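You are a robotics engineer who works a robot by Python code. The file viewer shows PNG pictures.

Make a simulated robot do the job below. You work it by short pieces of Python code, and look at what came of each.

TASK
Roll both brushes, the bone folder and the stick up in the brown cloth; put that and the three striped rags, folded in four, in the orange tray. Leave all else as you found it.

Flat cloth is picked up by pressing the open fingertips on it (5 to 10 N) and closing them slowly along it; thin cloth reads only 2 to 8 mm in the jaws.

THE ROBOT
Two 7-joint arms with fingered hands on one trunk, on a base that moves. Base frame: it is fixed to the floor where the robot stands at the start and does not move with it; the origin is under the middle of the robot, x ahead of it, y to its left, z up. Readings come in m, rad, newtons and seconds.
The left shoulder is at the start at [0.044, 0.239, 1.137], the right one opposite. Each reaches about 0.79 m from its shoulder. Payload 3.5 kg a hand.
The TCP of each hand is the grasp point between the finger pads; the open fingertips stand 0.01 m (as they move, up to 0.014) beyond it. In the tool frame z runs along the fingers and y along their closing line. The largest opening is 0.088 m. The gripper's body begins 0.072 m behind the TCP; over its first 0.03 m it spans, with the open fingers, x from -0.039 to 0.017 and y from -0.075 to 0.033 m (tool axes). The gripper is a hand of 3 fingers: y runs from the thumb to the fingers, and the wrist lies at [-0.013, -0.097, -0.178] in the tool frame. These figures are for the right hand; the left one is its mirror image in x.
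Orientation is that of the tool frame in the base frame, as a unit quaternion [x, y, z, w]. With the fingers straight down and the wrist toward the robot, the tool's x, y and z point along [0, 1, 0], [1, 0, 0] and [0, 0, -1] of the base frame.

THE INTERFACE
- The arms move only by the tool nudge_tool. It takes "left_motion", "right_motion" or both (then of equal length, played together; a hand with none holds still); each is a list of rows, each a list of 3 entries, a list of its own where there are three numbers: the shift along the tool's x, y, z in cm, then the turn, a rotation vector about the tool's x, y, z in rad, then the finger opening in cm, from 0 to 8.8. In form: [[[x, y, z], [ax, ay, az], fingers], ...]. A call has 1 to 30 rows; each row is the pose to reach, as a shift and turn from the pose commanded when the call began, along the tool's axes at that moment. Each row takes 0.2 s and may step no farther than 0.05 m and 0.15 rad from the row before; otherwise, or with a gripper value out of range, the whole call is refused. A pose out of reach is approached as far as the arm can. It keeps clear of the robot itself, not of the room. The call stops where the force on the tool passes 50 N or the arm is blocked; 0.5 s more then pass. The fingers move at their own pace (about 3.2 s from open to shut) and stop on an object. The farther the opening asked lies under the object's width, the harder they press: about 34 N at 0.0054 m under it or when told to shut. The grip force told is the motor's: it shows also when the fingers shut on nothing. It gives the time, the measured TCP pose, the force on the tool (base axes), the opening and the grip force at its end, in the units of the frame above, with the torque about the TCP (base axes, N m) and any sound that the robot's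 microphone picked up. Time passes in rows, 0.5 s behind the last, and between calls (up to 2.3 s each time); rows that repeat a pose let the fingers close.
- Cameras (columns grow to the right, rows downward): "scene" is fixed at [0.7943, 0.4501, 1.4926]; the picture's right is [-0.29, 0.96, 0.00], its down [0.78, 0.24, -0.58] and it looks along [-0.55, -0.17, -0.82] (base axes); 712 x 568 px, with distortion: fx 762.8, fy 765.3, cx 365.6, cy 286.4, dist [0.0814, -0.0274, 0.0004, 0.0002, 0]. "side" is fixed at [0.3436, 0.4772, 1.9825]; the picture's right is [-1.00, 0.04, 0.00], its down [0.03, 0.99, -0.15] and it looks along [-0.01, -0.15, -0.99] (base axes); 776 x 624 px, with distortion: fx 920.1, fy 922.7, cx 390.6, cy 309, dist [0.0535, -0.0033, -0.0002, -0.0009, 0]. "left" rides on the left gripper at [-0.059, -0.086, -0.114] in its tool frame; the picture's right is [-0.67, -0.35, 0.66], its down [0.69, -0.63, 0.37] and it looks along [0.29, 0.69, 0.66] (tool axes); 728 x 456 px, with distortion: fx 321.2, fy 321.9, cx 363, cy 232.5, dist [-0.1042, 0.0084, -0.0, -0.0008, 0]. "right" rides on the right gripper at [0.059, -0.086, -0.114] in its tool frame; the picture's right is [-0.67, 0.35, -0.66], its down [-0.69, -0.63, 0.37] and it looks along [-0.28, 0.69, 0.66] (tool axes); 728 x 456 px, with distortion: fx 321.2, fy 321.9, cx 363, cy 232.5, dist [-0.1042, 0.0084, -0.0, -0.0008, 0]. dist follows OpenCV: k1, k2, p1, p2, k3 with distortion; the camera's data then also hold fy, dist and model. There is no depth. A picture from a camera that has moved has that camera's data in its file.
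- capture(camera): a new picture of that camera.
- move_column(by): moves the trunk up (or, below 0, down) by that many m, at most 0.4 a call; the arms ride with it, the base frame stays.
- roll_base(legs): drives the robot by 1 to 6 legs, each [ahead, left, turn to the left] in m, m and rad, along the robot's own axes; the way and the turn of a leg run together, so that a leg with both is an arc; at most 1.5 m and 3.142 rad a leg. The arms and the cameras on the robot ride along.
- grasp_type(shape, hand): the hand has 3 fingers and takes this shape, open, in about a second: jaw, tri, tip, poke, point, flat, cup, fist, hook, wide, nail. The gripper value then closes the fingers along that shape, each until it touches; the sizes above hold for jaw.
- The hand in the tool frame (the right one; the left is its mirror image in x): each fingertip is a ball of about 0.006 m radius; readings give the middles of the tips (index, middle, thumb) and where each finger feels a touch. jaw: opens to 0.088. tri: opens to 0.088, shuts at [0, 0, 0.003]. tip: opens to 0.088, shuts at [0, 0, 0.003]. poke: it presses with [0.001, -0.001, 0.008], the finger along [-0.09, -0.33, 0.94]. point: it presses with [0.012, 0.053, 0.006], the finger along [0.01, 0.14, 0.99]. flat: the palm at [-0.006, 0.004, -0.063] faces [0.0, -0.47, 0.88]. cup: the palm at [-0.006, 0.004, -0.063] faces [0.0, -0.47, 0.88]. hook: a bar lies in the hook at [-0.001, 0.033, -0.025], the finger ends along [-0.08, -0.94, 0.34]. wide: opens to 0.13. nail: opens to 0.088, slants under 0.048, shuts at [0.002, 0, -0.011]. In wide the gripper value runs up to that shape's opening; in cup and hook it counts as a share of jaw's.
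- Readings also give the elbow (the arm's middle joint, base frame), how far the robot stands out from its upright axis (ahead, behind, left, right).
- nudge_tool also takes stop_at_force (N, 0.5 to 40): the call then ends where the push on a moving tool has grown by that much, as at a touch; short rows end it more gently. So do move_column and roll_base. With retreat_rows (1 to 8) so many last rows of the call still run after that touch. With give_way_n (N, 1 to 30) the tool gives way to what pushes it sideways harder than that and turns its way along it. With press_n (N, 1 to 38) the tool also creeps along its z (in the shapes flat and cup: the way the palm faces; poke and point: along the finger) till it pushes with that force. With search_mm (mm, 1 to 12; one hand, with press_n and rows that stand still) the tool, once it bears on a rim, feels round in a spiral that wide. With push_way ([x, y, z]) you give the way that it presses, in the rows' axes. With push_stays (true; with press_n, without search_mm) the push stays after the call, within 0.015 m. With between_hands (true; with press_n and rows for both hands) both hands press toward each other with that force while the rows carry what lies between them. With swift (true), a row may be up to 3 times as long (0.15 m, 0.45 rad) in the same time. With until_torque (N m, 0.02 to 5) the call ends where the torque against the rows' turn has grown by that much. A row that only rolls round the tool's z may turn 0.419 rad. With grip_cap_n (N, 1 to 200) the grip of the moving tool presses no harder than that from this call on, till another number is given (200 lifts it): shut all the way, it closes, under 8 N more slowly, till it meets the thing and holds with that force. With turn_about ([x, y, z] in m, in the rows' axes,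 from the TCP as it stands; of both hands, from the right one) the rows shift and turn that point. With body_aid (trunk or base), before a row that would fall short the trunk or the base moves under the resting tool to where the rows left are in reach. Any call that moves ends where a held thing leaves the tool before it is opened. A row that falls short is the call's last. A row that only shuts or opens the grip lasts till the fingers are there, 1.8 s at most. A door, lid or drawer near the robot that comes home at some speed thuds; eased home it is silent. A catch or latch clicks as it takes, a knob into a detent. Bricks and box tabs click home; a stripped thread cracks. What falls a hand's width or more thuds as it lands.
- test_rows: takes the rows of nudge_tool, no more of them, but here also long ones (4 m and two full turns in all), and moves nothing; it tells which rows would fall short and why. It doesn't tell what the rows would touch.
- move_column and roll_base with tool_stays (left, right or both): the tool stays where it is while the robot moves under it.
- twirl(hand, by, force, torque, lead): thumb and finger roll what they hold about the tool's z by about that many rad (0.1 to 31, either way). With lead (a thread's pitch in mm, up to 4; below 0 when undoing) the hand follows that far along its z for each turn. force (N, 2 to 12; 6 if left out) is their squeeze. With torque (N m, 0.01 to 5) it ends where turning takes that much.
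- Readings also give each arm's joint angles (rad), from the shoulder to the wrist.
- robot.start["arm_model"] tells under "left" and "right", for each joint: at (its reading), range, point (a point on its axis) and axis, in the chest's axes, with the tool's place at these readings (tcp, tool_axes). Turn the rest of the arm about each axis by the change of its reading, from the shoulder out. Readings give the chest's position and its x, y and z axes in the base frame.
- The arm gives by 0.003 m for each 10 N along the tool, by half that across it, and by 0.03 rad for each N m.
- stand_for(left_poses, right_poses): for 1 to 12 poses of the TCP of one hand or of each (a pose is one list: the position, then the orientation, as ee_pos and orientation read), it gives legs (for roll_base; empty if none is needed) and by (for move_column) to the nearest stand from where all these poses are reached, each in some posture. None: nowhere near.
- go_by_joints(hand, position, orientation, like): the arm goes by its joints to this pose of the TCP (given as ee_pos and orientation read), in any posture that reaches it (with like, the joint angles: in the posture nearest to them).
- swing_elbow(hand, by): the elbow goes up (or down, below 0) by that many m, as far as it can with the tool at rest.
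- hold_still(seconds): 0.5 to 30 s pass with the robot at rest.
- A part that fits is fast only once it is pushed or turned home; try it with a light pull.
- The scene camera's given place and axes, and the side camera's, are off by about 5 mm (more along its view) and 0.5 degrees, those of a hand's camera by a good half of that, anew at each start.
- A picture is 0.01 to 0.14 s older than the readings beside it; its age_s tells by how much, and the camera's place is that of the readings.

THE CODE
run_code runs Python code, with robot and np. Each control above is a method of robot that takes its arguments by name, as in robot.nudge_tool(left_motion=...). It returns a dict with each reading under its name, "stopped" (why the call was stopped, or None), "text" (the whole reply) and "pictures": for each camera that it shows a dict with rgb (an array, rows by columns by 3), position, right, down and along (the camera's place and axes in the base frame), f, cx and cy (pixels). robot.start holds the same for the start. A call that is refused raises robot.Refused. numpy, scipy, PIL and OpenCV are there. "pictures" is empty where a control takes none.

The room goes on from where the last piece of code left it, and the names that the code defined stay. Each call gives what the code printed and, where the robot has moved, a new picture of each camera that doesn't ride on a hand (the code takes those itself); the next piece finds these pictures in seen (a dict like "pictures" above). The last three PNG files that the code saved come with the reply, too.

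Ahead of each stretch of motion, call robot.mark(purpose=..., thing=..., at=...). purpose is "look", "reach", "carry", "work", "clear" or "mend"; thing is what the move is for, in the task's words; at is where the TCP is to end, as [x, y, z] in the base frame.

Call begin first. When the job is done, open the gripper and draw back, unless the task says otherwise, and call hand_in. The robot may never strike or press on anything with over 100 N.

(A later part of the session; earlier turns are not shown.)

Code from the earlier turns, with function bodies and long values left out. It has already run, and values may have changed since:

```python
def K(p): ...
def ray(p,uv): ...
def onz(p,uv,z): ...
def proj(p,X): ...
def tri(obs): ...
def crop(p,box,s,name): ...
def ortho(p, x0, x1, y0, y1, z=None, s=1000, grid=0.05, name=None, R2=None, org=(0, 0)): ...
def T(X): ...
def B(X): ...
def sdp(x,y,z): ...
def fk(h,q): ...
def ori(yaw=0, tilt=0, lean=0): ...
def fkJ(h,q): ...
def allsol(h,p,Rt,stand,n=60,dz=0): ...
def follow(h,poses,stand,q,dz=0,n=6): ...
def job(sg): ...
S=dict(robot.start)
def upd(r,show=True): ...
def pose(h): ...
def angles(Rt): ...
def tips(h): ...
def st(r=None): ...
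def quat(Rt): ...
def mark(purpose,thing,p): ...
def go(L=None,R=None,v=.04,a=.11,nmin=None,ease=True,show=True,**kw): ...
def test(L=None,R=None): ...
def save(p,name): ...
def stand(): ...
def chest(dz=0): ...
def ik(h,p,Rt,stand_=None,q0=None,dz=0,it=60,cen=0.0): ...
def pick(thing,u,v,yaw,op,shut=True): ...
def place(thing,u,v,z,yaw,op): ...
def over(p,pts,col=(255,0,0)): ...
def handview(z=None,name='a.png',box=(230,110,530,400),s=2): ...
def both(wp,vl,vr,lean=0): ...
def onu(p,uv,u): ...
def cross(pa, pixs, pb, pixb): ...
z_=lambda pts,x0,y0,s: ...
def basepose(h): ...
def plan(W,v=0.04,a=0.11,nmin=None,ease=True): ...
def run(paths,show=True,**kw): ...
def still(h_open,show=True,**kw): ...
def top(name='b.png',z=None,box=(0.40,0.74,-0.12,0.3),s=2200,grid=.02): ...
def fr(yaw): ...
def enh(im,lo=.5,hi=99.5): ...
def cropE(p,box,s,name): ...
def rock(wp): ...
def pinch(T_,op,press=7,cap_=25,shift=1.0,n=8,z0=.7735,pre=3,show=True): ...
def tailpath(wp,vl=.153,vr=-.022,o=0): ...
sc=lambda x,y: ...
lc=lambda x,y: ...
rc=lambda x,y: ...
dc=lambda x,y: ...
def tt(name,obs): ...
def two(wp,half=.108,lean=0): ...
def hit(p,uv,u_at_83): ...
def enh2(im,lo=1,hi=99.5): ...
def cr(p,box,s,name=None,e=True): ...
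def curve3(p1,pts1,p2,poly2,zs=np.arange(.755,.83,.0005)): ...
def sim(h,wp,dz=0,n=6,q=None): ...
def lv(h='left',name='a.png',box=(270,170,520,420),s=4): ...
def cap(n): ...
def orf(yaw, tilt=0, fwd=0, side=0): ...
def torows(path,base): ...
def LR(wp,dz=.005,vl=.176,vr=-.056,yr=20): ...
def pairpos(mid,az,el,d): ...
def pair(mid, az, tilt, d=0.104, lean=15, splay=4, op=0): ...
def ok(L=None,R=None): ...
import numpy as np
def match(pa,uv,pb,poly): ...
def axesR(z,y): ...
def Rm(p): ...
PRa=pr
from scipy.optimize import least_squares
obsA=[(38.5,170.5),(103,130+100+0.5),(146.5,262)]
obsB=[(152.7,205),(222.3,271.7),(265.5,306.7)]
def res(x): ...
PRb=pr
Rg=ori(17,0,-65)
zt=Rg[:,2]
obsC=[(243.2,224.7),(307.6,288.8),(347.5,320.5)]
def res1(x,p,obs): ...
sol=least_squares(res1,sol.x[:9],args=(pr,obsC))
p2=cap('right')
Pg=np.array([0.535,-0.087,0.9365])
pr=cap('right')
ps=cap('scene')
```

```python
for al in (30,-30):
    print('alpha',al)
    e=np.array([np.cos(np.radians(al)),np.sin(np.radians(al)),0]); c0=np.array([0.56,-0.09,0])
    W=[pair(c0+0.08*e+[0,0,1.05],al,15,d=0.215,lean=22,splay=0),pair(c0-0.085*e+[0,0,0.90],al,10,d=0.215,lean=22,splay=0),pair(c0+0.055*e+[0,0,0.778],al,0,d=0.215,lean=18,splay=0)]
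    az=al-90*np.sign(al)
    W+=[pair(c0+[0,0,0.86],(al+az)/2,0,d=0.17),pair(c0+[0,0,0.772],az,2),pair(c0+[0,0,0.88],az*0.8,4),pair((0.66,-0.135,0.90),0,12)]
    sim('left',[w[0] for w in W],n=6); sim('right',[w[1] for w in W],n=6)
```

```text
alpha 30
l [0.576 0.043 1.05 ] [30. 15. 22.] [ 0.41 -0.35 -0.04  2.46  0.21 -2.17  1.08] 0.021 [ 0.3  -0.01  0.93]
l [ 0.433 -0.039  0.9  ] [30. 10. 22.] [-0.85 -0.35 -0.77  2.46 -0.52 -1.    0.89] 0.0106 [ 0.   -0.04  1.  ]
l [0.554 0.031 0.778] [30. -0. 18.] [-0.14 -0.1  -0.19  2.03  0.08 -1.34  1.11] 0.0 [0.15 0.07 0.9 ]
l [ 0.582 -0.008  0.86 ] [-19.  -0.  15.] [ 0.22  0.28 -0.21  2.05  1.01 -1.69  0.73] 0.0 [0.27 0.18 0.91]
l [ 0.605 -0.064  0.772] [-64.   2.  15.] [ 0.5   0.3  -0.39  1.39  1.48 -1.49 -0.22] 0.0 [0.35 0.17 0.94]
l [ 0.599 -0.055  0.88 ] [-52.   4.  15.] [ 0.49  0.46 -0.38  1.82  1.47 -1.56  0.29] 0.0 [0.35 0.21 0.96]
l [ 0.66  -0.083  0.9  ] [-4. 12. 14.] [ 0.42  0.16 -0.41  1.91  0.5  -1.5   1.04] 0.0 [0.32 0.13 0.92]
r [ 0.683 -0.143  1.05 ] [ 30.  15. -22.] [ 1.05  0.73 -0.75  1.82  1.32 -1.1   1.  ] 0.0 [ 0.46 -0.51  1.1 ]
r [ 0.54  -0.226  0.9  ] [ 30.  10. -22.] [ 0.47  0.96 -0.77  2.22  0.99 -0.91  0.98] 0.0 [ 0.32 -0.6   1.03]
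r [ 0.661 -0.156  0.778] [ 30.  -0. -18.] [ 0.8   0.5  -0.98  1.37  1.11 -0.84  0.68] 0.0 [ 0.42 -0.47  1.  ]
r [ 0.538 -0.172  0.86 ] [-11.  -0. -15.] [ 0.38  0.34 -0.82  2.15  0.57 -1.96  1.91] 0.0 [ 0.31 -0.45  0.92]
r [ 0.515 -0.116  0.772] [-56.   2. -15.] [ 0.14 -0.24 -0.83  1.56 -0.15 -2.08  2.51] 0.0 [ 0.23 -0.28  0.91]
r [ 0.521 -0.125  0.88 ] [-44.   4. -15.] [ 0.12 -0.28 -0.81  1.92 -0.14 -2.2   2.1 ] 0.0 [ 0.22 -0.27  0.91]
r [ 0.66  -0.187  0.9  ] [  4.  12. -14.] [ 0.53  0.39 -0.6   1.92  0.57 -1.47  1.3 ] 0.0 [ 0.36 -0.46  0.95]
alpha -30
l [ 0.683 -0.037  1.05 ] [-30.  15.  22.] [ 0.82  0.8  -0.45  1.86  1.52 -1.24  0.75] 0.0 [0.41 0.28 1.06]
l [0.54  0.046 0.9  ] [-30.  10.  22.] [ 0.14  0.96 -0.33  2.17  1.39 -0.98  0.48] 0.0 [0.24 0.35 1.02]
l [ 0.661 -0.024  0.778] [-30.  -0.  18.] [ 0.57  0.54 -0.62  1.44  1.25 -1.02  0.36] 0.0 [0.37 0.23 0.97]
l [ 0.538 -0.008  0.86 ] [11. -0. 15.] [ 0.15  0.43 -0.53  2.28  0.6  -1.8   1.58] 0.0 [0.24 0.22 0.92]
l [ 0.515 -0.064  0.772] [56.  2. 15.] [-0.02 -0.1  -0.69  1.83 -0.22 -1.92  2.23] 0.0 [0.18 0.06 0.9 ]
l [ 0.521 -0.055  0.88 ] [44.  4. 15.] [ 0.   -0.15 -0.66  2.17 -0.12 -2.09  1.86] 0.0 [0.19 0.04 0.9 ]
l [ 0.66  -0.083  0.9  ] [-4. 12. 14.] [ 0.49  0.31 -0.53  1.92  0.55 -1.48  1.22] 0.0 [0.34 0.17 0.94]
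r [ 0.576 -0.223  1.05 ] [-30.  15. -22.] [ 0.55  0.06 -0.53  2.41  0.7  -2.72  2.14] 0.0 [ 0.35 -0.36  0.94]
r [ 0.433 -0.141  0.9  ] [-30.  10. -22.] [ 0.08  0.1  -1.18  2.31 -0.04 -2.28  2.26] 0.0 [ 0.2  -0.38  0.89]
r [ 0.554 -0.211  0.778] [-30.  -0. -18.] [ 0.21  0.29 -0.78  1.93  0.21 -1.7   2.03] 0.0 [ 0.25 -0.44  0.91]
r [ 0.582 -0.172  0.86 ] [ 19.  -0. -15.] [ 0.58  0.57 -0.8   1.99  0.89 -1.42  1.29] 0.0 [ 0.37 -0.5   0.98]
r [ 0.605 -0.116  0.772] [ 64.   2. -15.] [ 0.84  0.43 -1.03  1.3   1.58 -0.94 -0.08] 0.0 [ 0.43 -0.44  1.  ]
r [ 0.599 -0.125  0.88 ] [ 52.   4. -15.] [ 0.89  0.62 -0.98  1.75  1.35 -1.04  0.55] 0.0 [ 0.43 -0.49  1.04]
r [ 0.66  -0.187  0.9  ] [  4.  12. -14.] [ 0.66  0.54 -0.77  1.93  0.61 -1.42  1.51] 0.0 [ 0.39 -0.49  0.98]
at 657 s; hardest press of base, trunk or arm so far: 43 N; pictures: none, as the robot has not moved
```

```python
al=-27
Lw=[];Rw=[]
for mid,el,d,oL,oR in [((0.575,-0.08,1.055),-50,0.205,(-70,15,18),(0,6,-52)),((0.605,-0.095,1.07),-22,0.205,(-45,16,30),(-17,14,-40)),((0.63,-0.11,1.075),0,0.208,(al,18,34),(al,20,-32))]:
    a,b=pairpos(mid,al-90,el,d); Lw.append((a,ori(*oL),0)); Rw.append((b,ori(*oR),0))
sim('left',Lw,n=4); sim('right',Rw,n=4)
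o,t=ok(Lw,Rw); print(o,t[:200])
if o:
    mark('work','grey rag',Rw[-1][0])
    go(L=Lw,R=Rw,v=0.03,a=0.1)
    robot.hold_still(seconds=0.6)
    pr=cap('right');pl=cap('left');pd=cap('side');ps=cap('scene')
    cr(pl,(200,0,728,456),2,'a.png'); cr(ps,(0,150,400,568),2.4,'b.png'); cr(pr,(0,0,500,456),2,'c.png')
```

```text
l [ 0.605 -0.021  1.134] [-70.  15.  18.] [ 1.    0.91 -0.4   1.77  2.37 -1.6   0.25] 0.0 [0.43 0.29 1.13]
l [ 0.648 -0.01   1.108] [-45.  16.  30.] [ 0.87  0.9  -0.35  1.76  2.12 -1.36  0.44] 0.0 [0.41 0.3  1.1 ]
l [ 0.677 -0.017  1.075] [-27.  18.  34.] [ 0.75  0.85 -0.35  1.84  1.72 -1.12  0.65] 0.0 [0.39 0.3  1.06]
r [ 0.545 -0.139  0.976] [ -0.   6. -52.] [ 0.31  0.48 -0.59  2.32  0.69 -1.21  1.62] 0.0 [ 0.29 -0.49  0.93]
r [ 0.562 -0.18   1.032] [-17.  14. -40.] [ 0.09 -0.34 -0.36  2.46  0.31 -1.73  1.08] 0.0021 [ 0.22 -0.26  0.92]
r [ 0.583 -0.203  1.075] [-27.  20. -32.] [ 0.33 -0.29 -0.43  2.45  0.07 -1.98  1.3 ] 0.0 [ 0.28 -0.27  0.92]
True every row is in reach
left fingertips at the last pose, as now bent (base frame): [[0.624, 0.262, 1.076], [0.63, 0.27, 1.072], [0.622, 0.268, 1.075]]
right fingertips at the last pose, as now bent (ba
t 660.7 stopped: None []
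  l [ 0.6769 -0.0172  1.0758] [-27.5  18.3  34. ] w 0.0 g 27.5 F [-1.3 -0.8  3. ] q [ 0.77  0.89 -0.39  1.85  1.73 -1.07  0.65]
  r [ 0.5819 -0.2018  1.0751] [-27.   19.6 -32.2] w 0.0 g 28.3 F [-1.4  2.3 -1. ] q [ 0.56  0.16 -0.56  2.48  0.56 -2.39  2.03]
at 662 s; hardest press of base, trunk or arm so far: 43 N; pictures: scene, side, a.png, b.png, c.png
```

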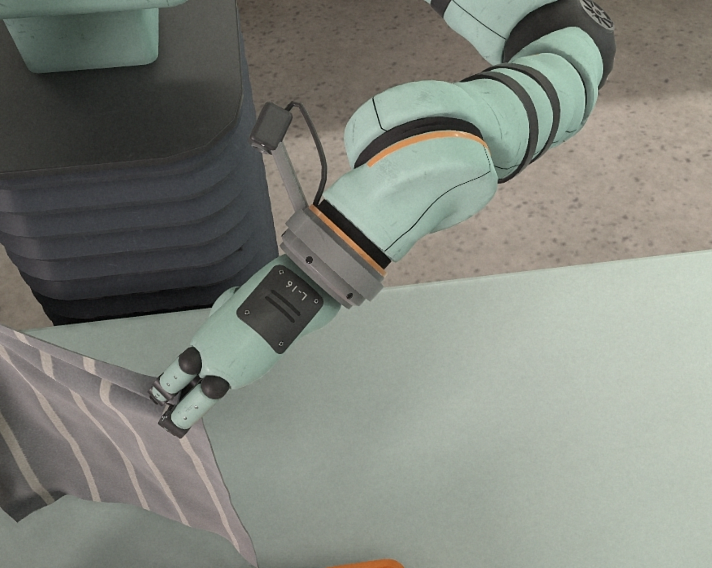

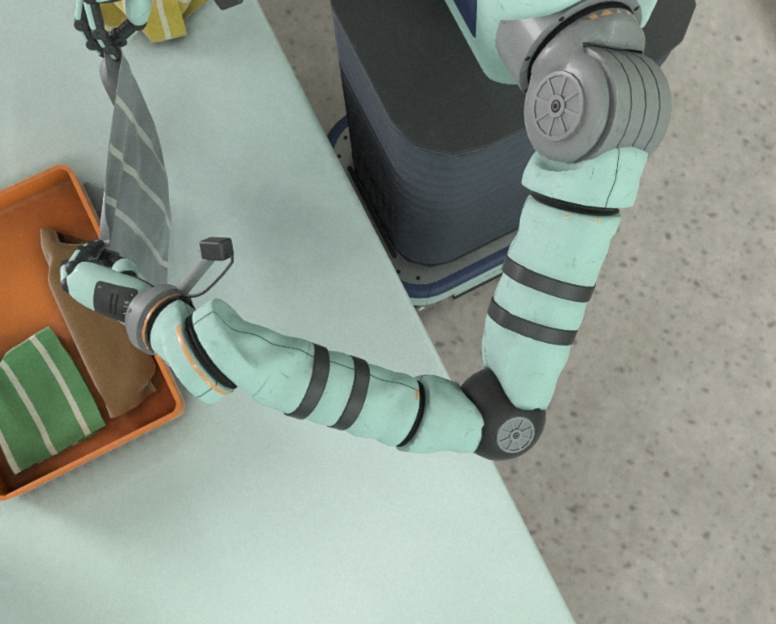

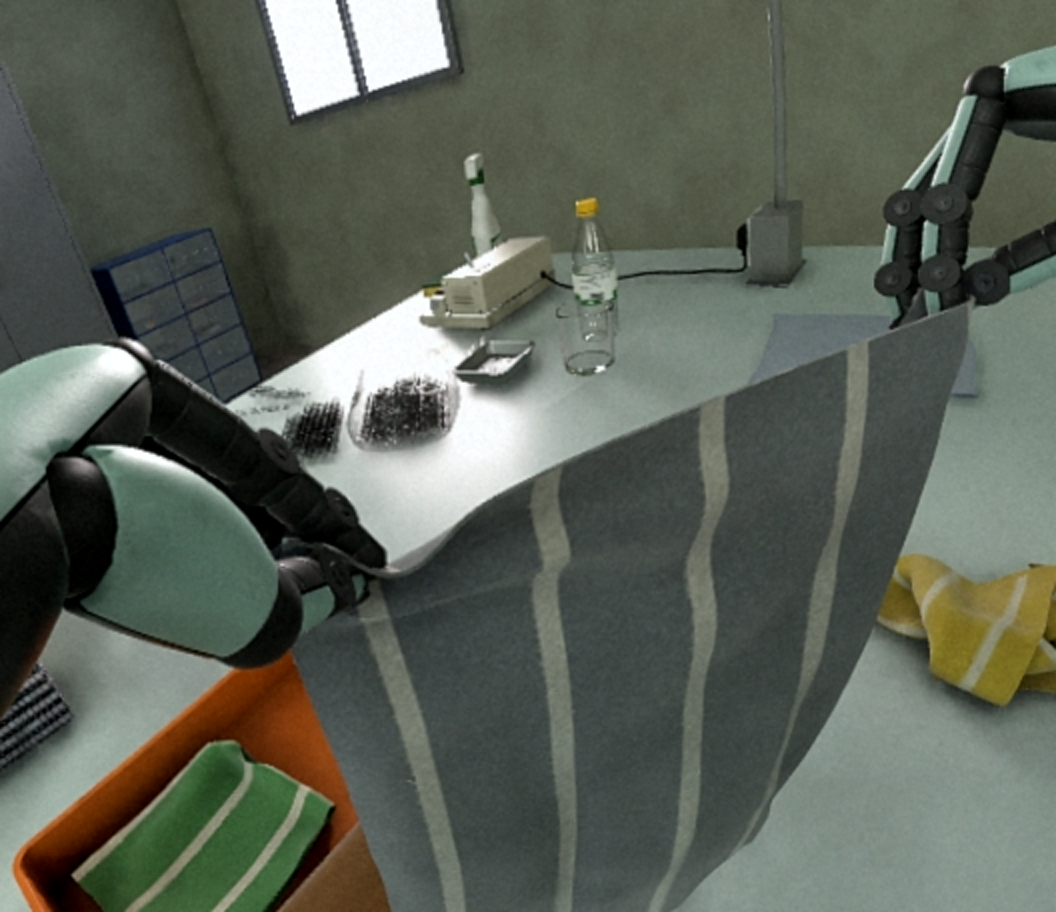

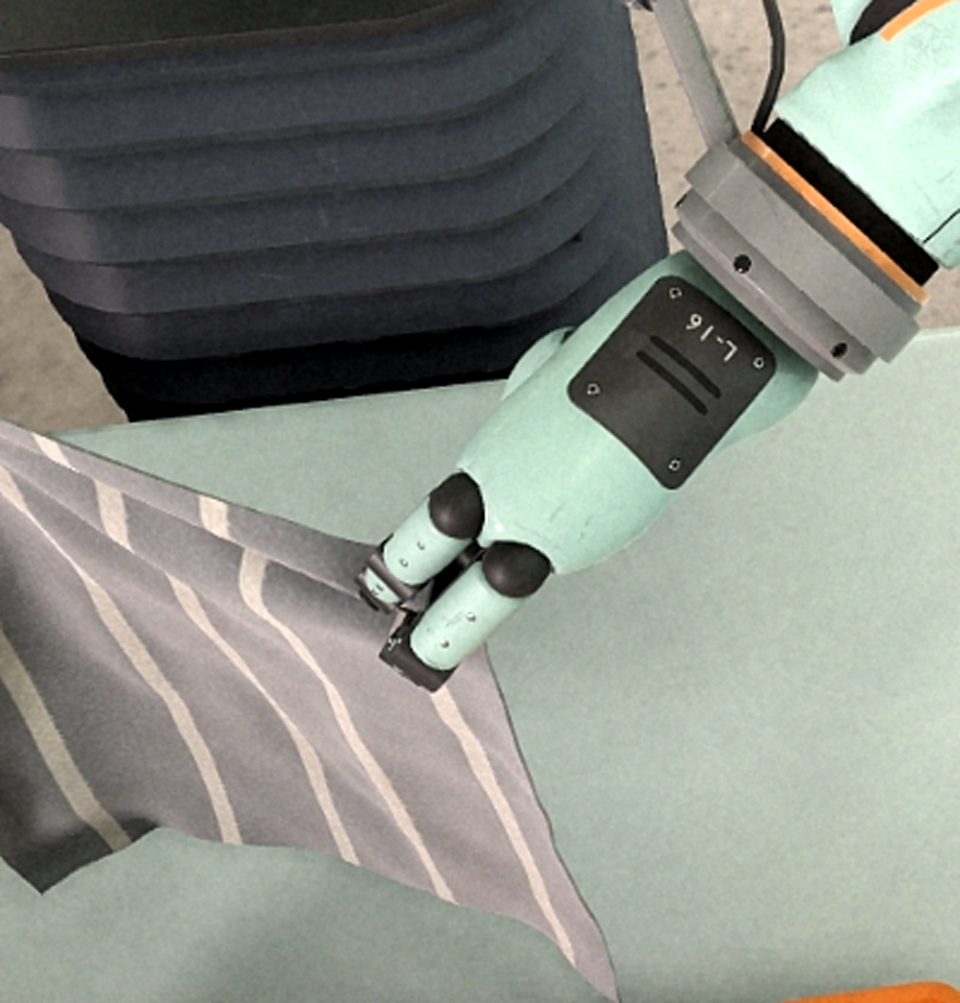

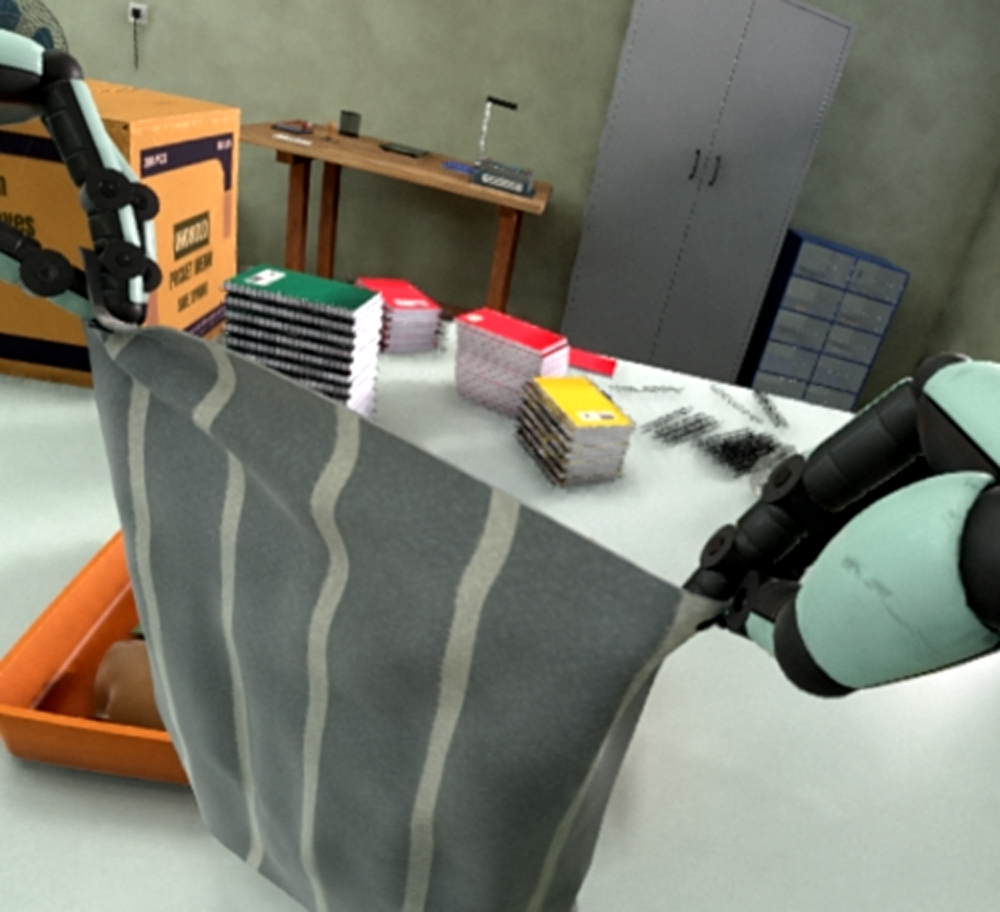

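```python
tt('s2 bottom',[(pr,(127,433)),(ps,(187,524.5))])
for nm,uv in [('C2',(17.5,521.5)),('s5',(50.5,502)),('s4',(96.5,501)),('s3',(146,509)),('s1',(238,551)),('C1',(257,568))]:
    print(nm,np.round(T(onz(ps,uv,0.812)),3))
cr(pd,(70,0,220,320),3.2,'a.png'); cr(pr,(200,220,450,456),4,'b.png')
print(T(S['left_elbow']),T(S['right_elbow']))
```

```text
s2 bottom [ 0.6565 -0.0582  0.8008] [array([ 2. , -0.7]), array([ 1.8, -1.3])]
C2 [ 0.636 -0.204  0.812]
s5 [ 0.623 -0.178  0.812]
s4 [ 0.628 -0.138  0.812]
s3 [ 0.642 -0.094  0.812]
s1 [ 0.691 -0.014  0.812]
C1 [0.707 0.002 0.812]
[0.3941 0.3049 1.072 ] [ 0.3611 -0.387   0.941 ]
at 662 s; hardest press of base, trunk or arm so far: 43 N; pictures: a.png, b.png
```

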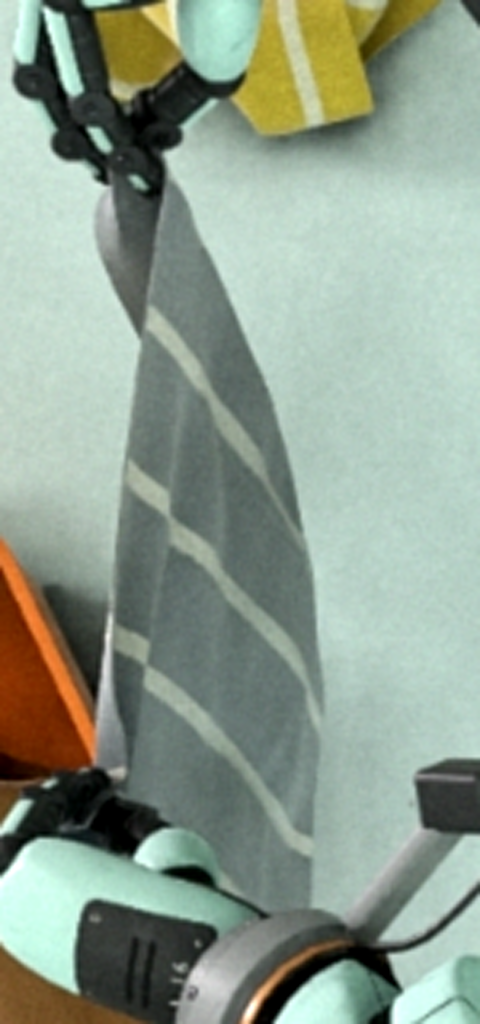

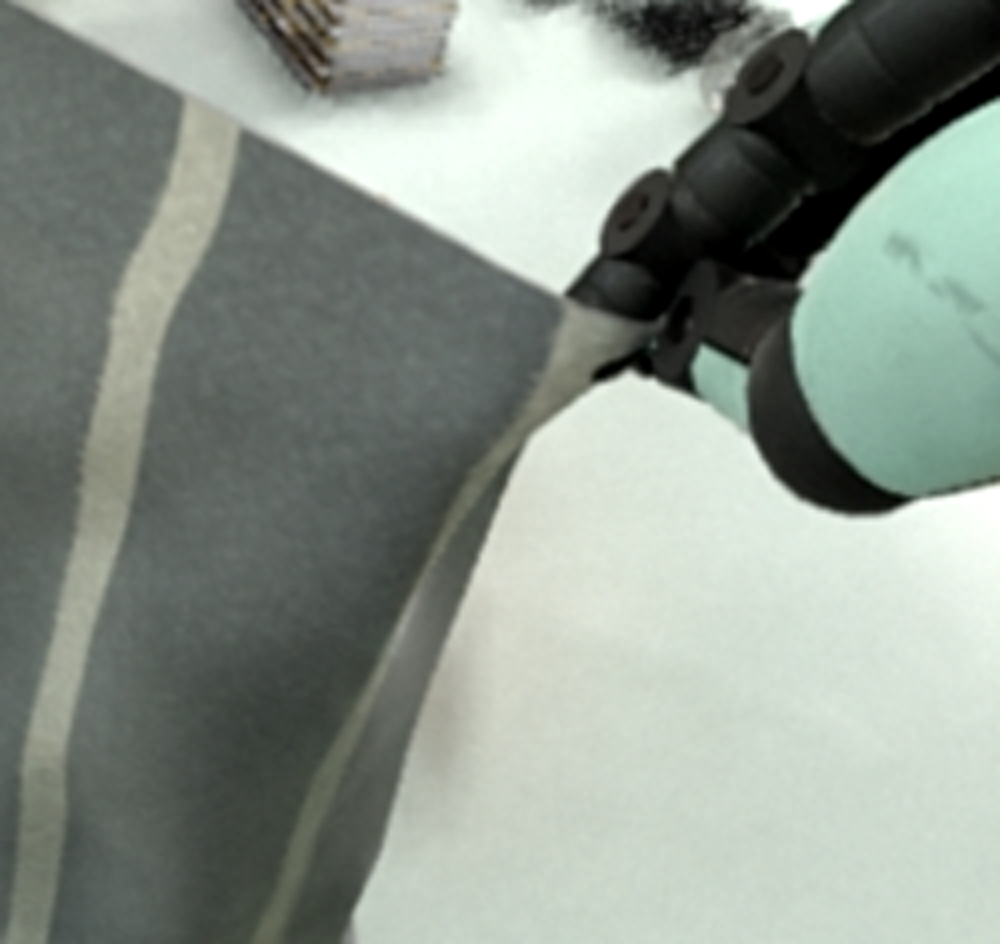

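```python
e=np.array([np.cos(np.radians(al)),np.sin(np.radians(al)),0])
m0=np.array([0.632,-0.11,0])
def pr2(mid,az,tl,d,lL,lR,op=0):
    a,b=pairpos(mid,az-90,0,d); return (a,ori(az,tl,lL),op),(b,ori(az,tl,-lR),op)
W=[pr2(m0-0.002*e+[0,0,1.042],al,18,0.205,33,30),pr2(m0-0.045*e+[0,0,1.005],al,14,0.205,32,28),pr2(m0-0.11*e+[0,0,0.945],al,8,0.205,30,26),pr2(m0-0.16*e+[0,0,0.902],al,3,0.205,28,24)]
Lw=[w[0] for w in W];Rw=[w[1] for w in W]
sim('left',Lw,n=3); sim('right',Rw,n=3)
o,t=ok(Lw,Rw); print(o,t[:300])
if o:
    mark('work','grey rag',Rw[-1][0])
    go(L=Lw,R=Rw,v=0.022,a=0.1)
    print(T(S['left_elbow']),T(S['right_elbow']))
    pr=cap('right');pl=cap('left');pd=cap('side');ps=cap('scene')
    cr(ps,(0,200,400,568),2.6,'a.png'); cr(pd,(80,60,380,340),3.4,'b.png'); cr(pr,(0,0,500,456),2,'c.png')
```

```text
l [ 0.677 -0.018  1.042] [-27.  18.  33.] [ 0.7   0.85 -0.4   1.84  1.66 -1.03  0.59] 0.0 [0.39 0.3  1.05]
l [0.638 0.002 1.005] [-27.  14.  32.] [ 0.57  0.92 -0.4   1.95  1.64 -1.03  0.62] 0.0 [0.35 0.32 1.05]
l [0.581 0.031 0.945] [-27.   8.  30.] [ 0.36  1.   -0.39  2.07  1.59 -1.01  0.6 ] 0.0 [0.3  0.35 1.04]
l [0.536 0.054 0.902] [-27.   3.  28.] [ 0.2   1.05 -0.39  2.13  1.53 -0.99  0.59] 0.0 [0.26 0.36 1.04]
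r [ 0.584 -0.2    1.042] [-27.  18. -30.] [ 0.49  0.16 -0.6   2.42  0.45 -2.26  1.97] 0.0 [ 0.34 -0.39  0.93]
r [ 0.545 -0.181  1.005] [-27.  14. -28.] [ 0.35  0.07 -0.72  2.43  0.31 -2.27  1.96] 0.0 [ 0.29 -0.37  0.91]
r [ 0.487 -0.151  0.945] [-27.   8. -26.] [ 0.14  0.04 -0.92  2.39  0.12 -2.19  2.01] 0.0 [ 0.23 -0.36  0.9 ]
r [ 0.443 -0.129  0.902] [-27.   3. -24.] [-0.01  0.02 -1.04  2.32 -0.01 -2.1   2.03] 0.0 [ 0.18 -0.36  0.9 ]
True every row is in reach
left fingertips at the last pose, as now bent (base frame): [[0.467, 0.266, 0.902], [0.47, 0.278, 0.895], [0.465, 0.273, 0.902]]
right fingertips at the last pose, as now bent (base frame): [[0.452, 0.071, 0.903], [0.465, 0.061, 0.894], [0.461, 0.061, 0.9]]
t 666.1 stopped: None []
  l [0.5356 0.0517 0.9021] [-26.3   2.7  28.3] w 0.0 g 28.1 F [-1.  -1.6  2.2] q [ 0.21  1.05 -0.39  2.15  1.51 -0.99  0.63]
  r [ 0.4439 -0.1305  0.901 ] [-27.    3.3 -24. ] w 0.0 g 28.2 F [-0.1  0.3  0.9] q [ 0.17  0.13 -1.11  2.34  0.22 -2.32  2.33]
[0.2586 0.3597 1.043 ] [ 0.2308 -0.3851  0.896 ]
at 666 s; hardest press of base, trunk or arm so far: 43 N; pictures: scene, side, a.png, b.png, c.png
```

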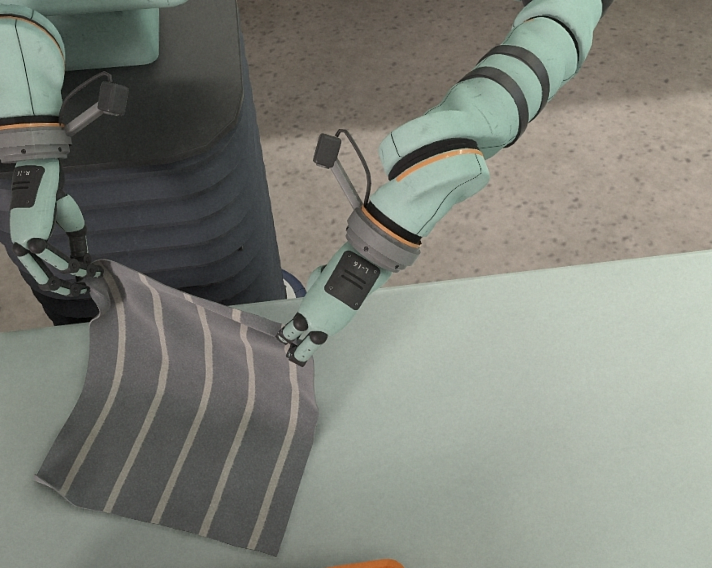

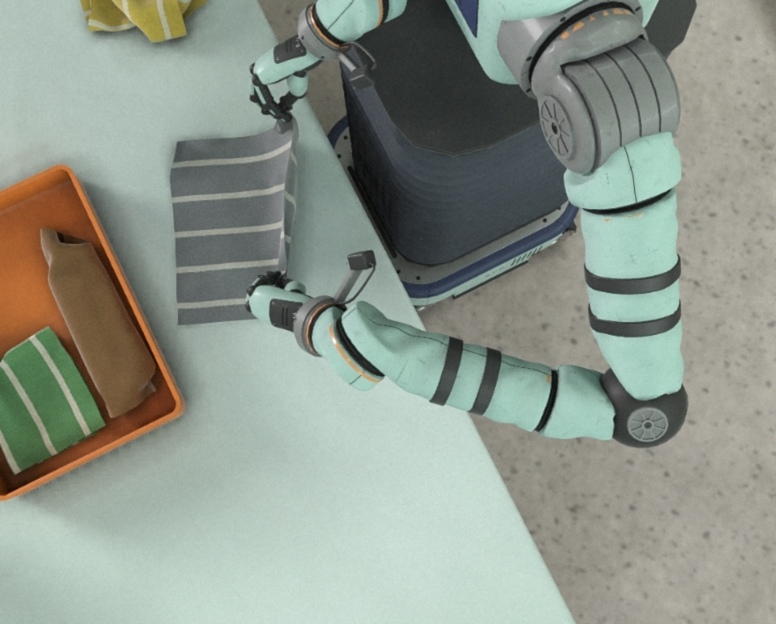

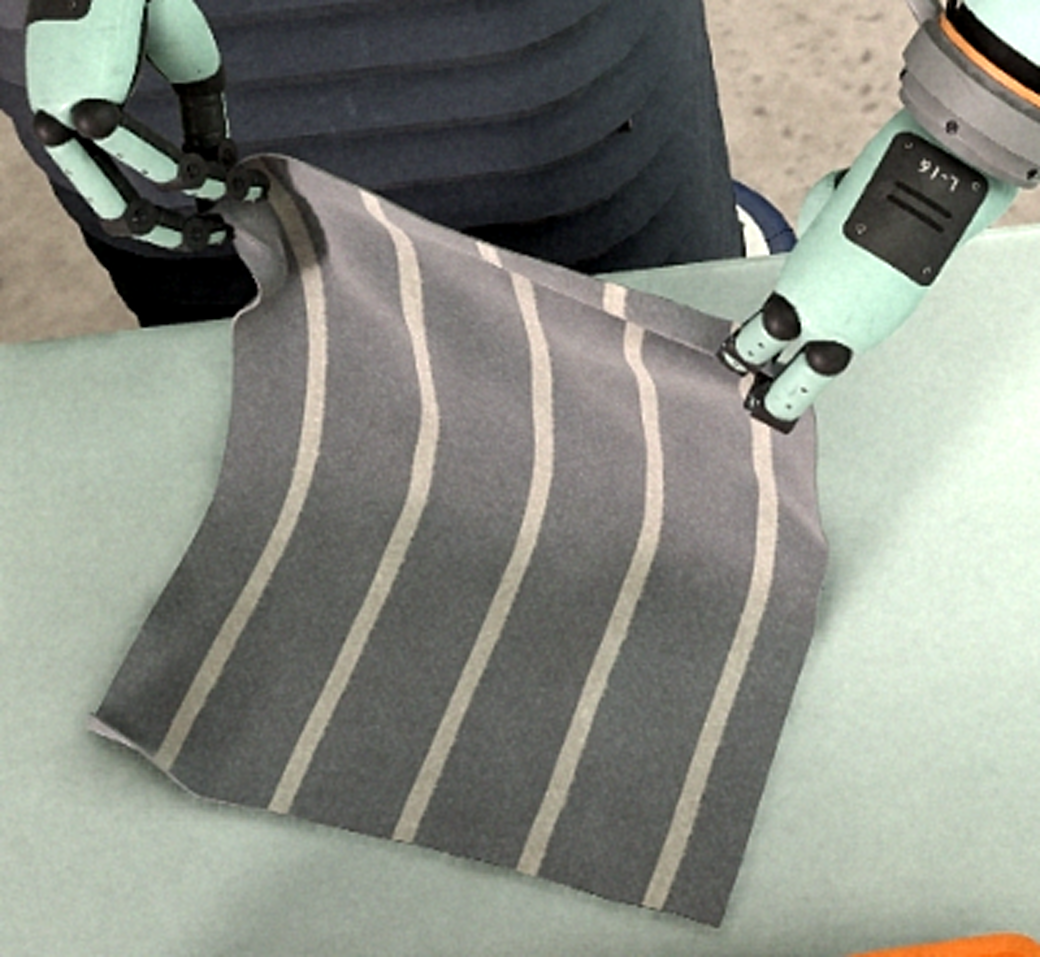

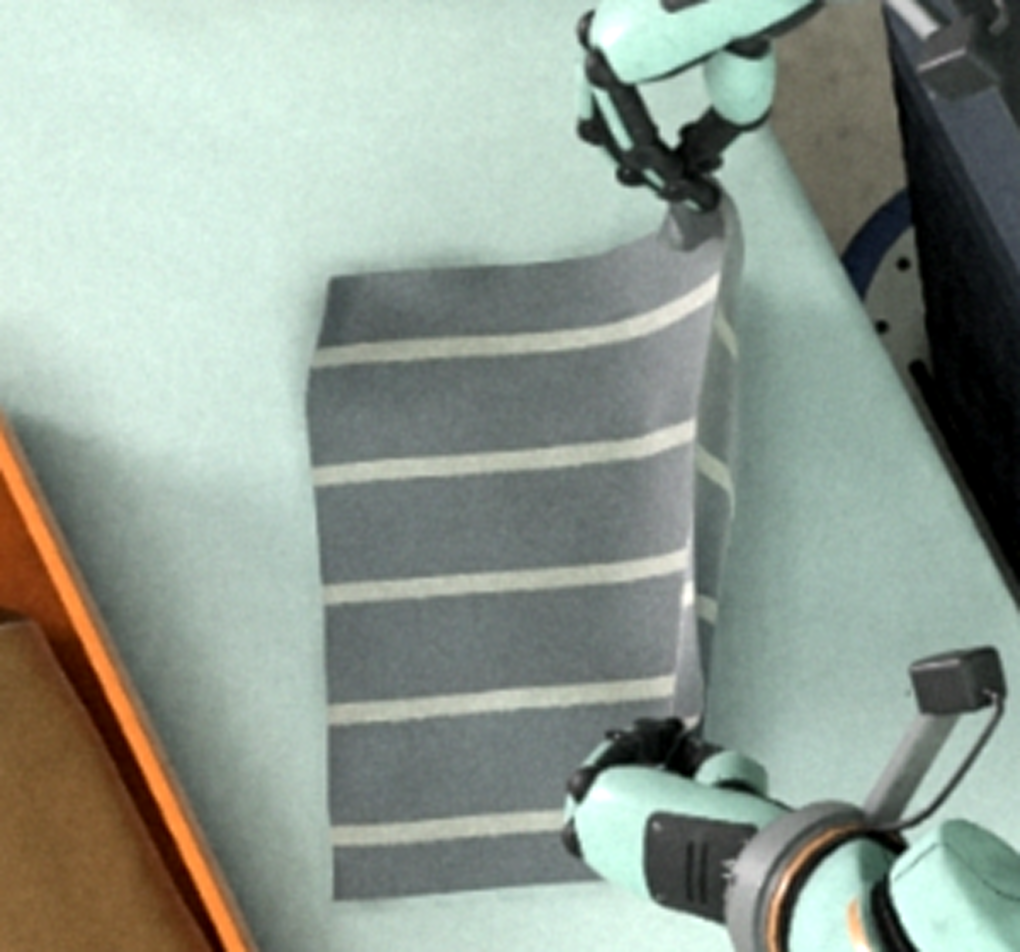

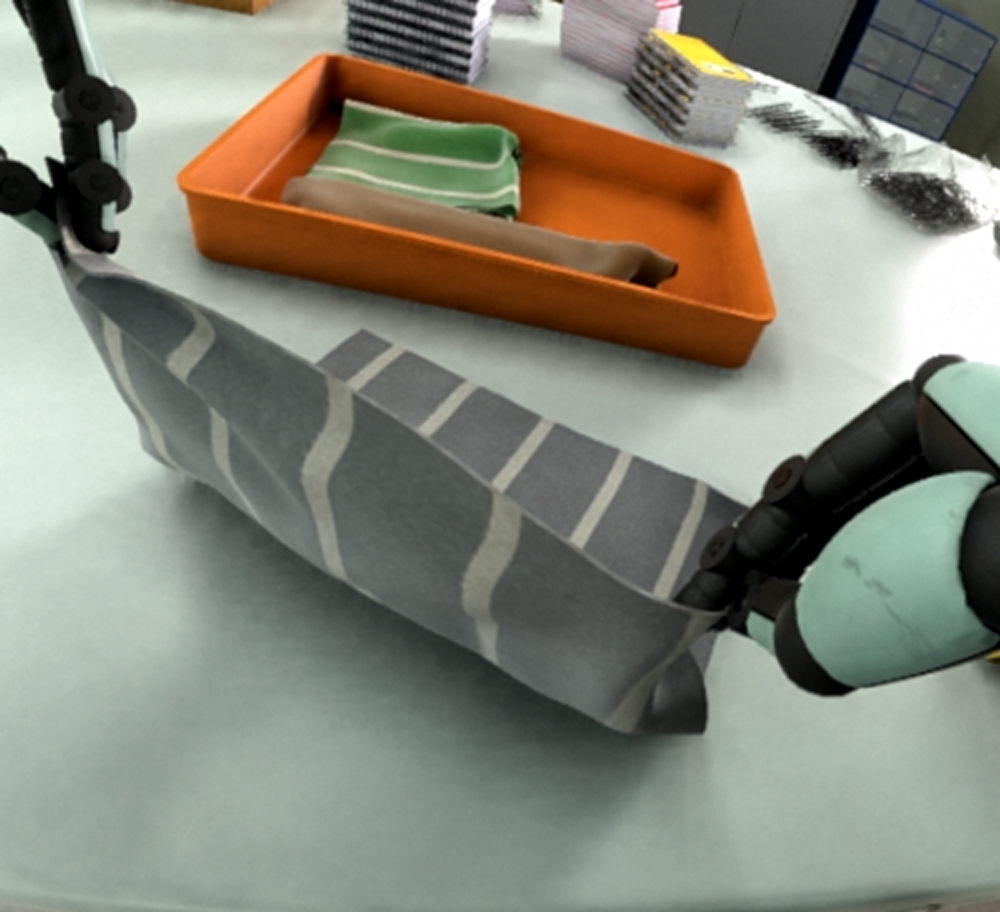

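```python
tt('C1',[(ps,(276.5,556.5)),(pd,(178,324.5)),(pr,(181,164.5))])
tt('s1',[(ps,(251.5,549.5)),(pd,(177.3,306.5)),(pr,(199,174))])
tt('s3',[(ps,(155,523.5)),(pd,(175.3,235.3)),(pr,(274.5,210))])
tt('s5',[(ps,(62,494)),(pd,(172.5,165.5)),(pr,(351,241))])
tt('C2',[(ps,(34,476)),(pd,(177,141.7))])
tt('top s2',[(ps,(236,310)),(pr,(97,154)),(pl,(463,242))]) if False else None
tt('top s2',[(ps,(236,309.5)),(pr,(97,153))])
tt('top s3',[(ps,(186,293.5)),(pr,(169,189))])
tt('top s4',[(ps,(141,273)),(pr,(252,248))])
```

```text
C1 [0.6856 0.0129 0.7607] [array([-2.4,  1.2]), array([0.8, 0.4]), array([-1.3, -0.5])]
s1 [ 0.6759 -0.0098  0.76  ] [array([-2.2,  1.4]), array([1.1, 0.2]), array([-1.1, -0.6])]
s3 [ 0.6379 -0.0997  0.7603] [array([-2.4,  0.8]), array([0.6, 0.1]), array([-1.6, -0.3])]
s5 [ 0.5994 -0.1855  0.7708] [array([-2.5,  0.2]), array([0.5, 0.2]), array([-1.5, -0.2])]
C2 [ 0.58   -0.21    0.7773] [array([-1.1, -0.1]), array([0.3, 0.7])]
top s2 [0.5053 0.0019 0.9081] [array([-2.1,  1.2]), array([-5.3, -0.3])]
top s3 [ 0.4839 -0.0408  0.9133] [array([-0.7,  0.2]), array([-1.6, -0. ])]
top s4 [ 0.4559 -0.0815  0.915 ] [array([-0.5,  0. ]), array([-1.2,  0.1])]
at 666 s; hardest press of base, trunk or arm so far: 43 N; pictures: none, as the robot has not moved
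```

```python
W=[pr2((0.54,-0.058,0.884),-25,-2,0.205,26,23),pr2((0.585,-0.075,0.838),-23,-7,0.206,23,21),pr2((0.612,-0.085,0.795),-21.5,-11,0.207,20,19),pr2((0.629,-0.0915,0.7795),-21,-13,0.208,18,18)]
Lw=[w[0] for w in W];Rw=[w[1] for w in W]
sim('left',Lw[-1:],n=5); sim('right',Rw[-1:],n=5)
o,t=ok(Lw,Rw); print(o,t[:300])
if o:
    mark('work','grey rag',Rw[-1][0])
    go(L=Lw,R=Rw,v=0.02,a=0.1)
    print(T(S['left_elbow']),T(S['right_elbow']))
    pr=cap('right');pl=cap('left');pd=cap('side');ps=cap('scene')
    cr(ps,(0,300,400,568),2.8,'a.png'); cr(pl,(200,0,728,456),2,'b.png'); cr(pr,(0,0,500,456),2,'c.png')
```

```text
l [0.666 0.006 0.78 ] [-21. -13.  18.] [ 0.7   0.61 -0.73  1.36  1.33 -1.19  0.67] 0.0 [0.39 0.24 1.  ]
r [ 0.592 -0.189  0.78 ] [-21. -13. -18.] [ 0.44  0.34 -0.73  1.77  0.66 -1.66  1.9 ] 0.0 [ 0.33 -0.44  0.93]
True every row is in reach
left fingertips at the last pose, as now bent (base frame): [[0.606, 0.278, 0.778], [0.606, 0.292, 0.773], [0.603, 0.285, 0.78]]
right fingertips at the last pose, as now bent (base frame): [[0.61, 0.08, 0.784], [0.622, 0.07, 0.77], [0.621, 0.071, 0.779]]
t 669.0 stopped: None []
  l [0.6667 0.0034 0.78  ] [-21.6 -13.1  17.9] w 0.0 g 28.3 F [-4.  -2.5  2.5] q [ 0.7   0.62 -0.74  1.38  1.34 -1.19  0.68]
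  r [ 0.5924 -0.189   0.7801] [-21.  -13.  -18.2] w 0.0 g 27.4 F [1.2 2.5 1.8] q [ 0.47  0.39 -0.78  1.79  0.69 -1.66  1.96]
[0.3957 0.2392 1.005 ] [ 0.3346 -0.4562  0.939 ]
at 669 s; hardest press of base, trunk or arm so far: 43 N; pictures: scene, side, a.png, b.png, c.png
```

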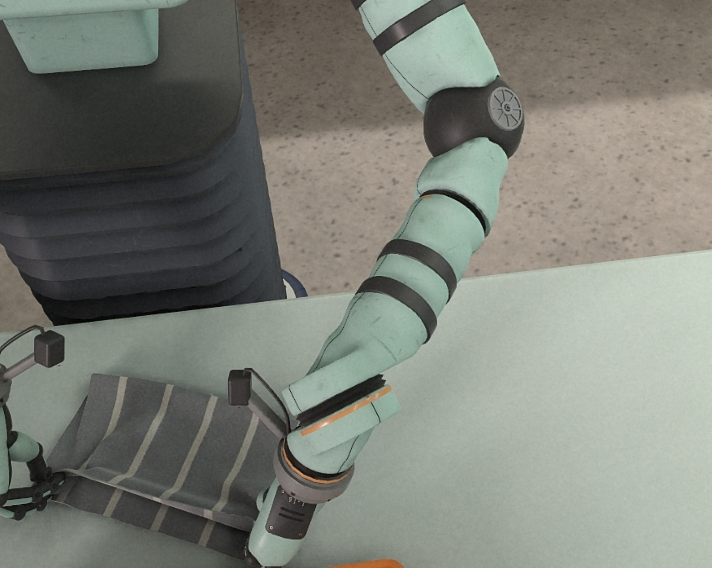

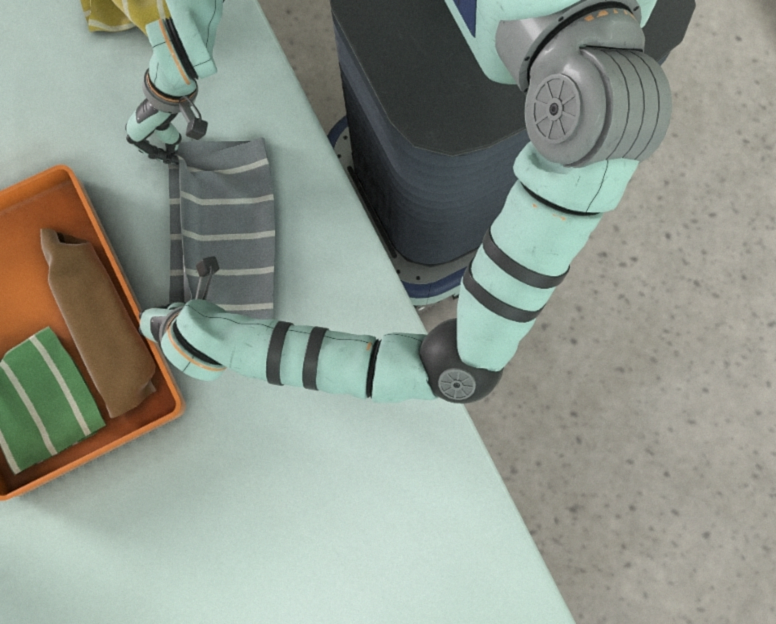

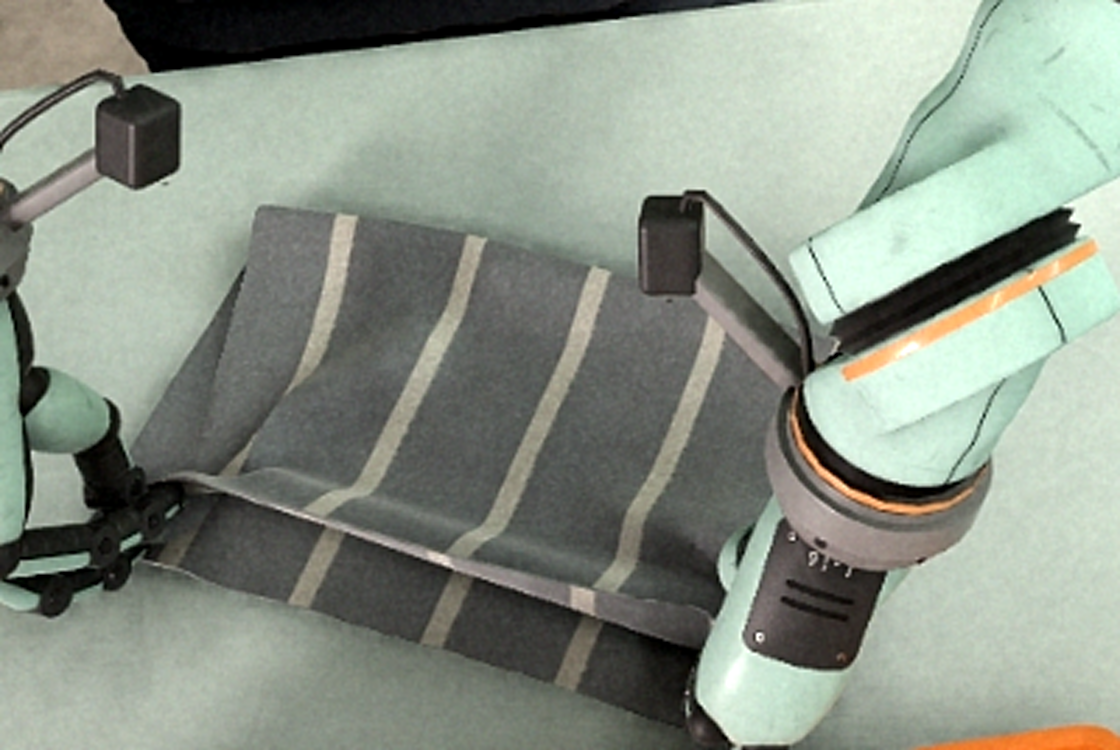

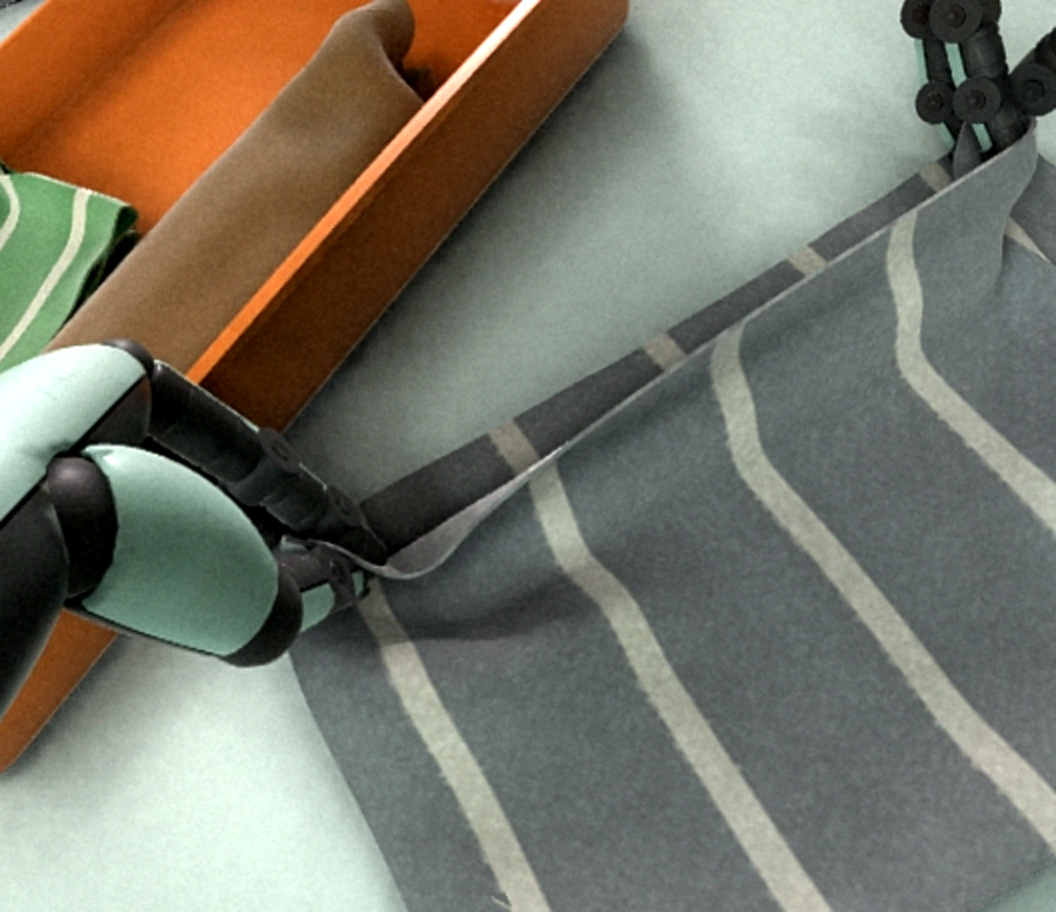

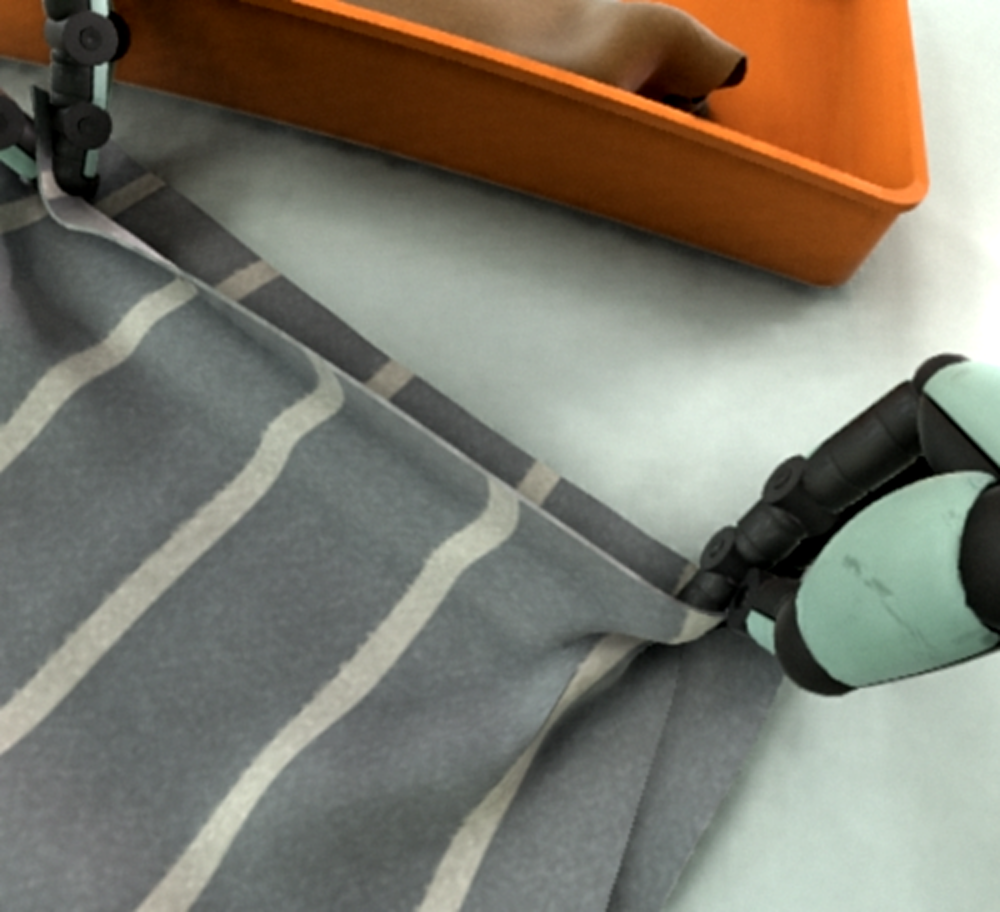

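```python
pL=np.array([0.6667,0.0034,0.78]);pR=np.array([0.5924,-0.189,0.78]); e=np.array([np.cos(np.radians(-22)),np.sin(np.radians(-22)),0])
mark('clear','grey rag',(0.63,-0.22,0.83))
go(L=[(pL-0.002*e,ori(-21,6,16),0.008)],R=[(pR,ori(-21,0,-16),0.008)],a=0.1,show=False)
still({'left':[0.022],'right':[0.024]},show=False)
er=np.array([np.cos(np.radians(-42)),np.sin(np.radians(-42)),0])
Lw=[(pL+0.021*e+[0,0,0.002],ori(-21,26,12),0.022),(pL+0.028*e+[0,0,0.035],ori(-18,26,12),0.022),(pL+0.0*e+[0,0.01,0.085],ori(-8,15,14),0.04)]
Rw=[(pR+0.036*er+[0,0,-0.002],ori(-24,8,-12),0.024),(pR+0.055*er+[0,0,0.02],ori(-20,10,-12),0.024),(pR+0.05*er+[0,0,0.085],ori(0,8,-14),0.04)]
go(L=Lw,R=Rw,v=0.018,a=0.1)
pr=cap('right');pl=cap('left');pd=cap('side');ps=cap('scene')
cr(ps,(0,300,400,568),2.8,'a.png'); cr(pl,(200,0,728,456),2,'b.png'); cr(pr,(0,0,500,456),2,'c.png')
```

```text
t 675.6 stopped: None []
  l [0.6663 0.0133 0.8651] [-8.2 15.2 14.1] w 0.0392 g 0.0 F [-0.5 -1.2  0.7] q [ 0.3   0.44 -0.33  1.9   0.67 -1.15  0.79]
  r [ 0.6294 -0.2214  0.864 ] [  0.    8.1 -14.1] w 0.0381 g 0.0 F [-2.3  0.7  1.2] q [ 0.62  0.7  -0.89  2.    0.6  -1.41  1.7 ]
at 676 s; hardest press of base, trunk or arm so far: 43 N; pictures: scene, side, a.png, b.png, c.png
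```

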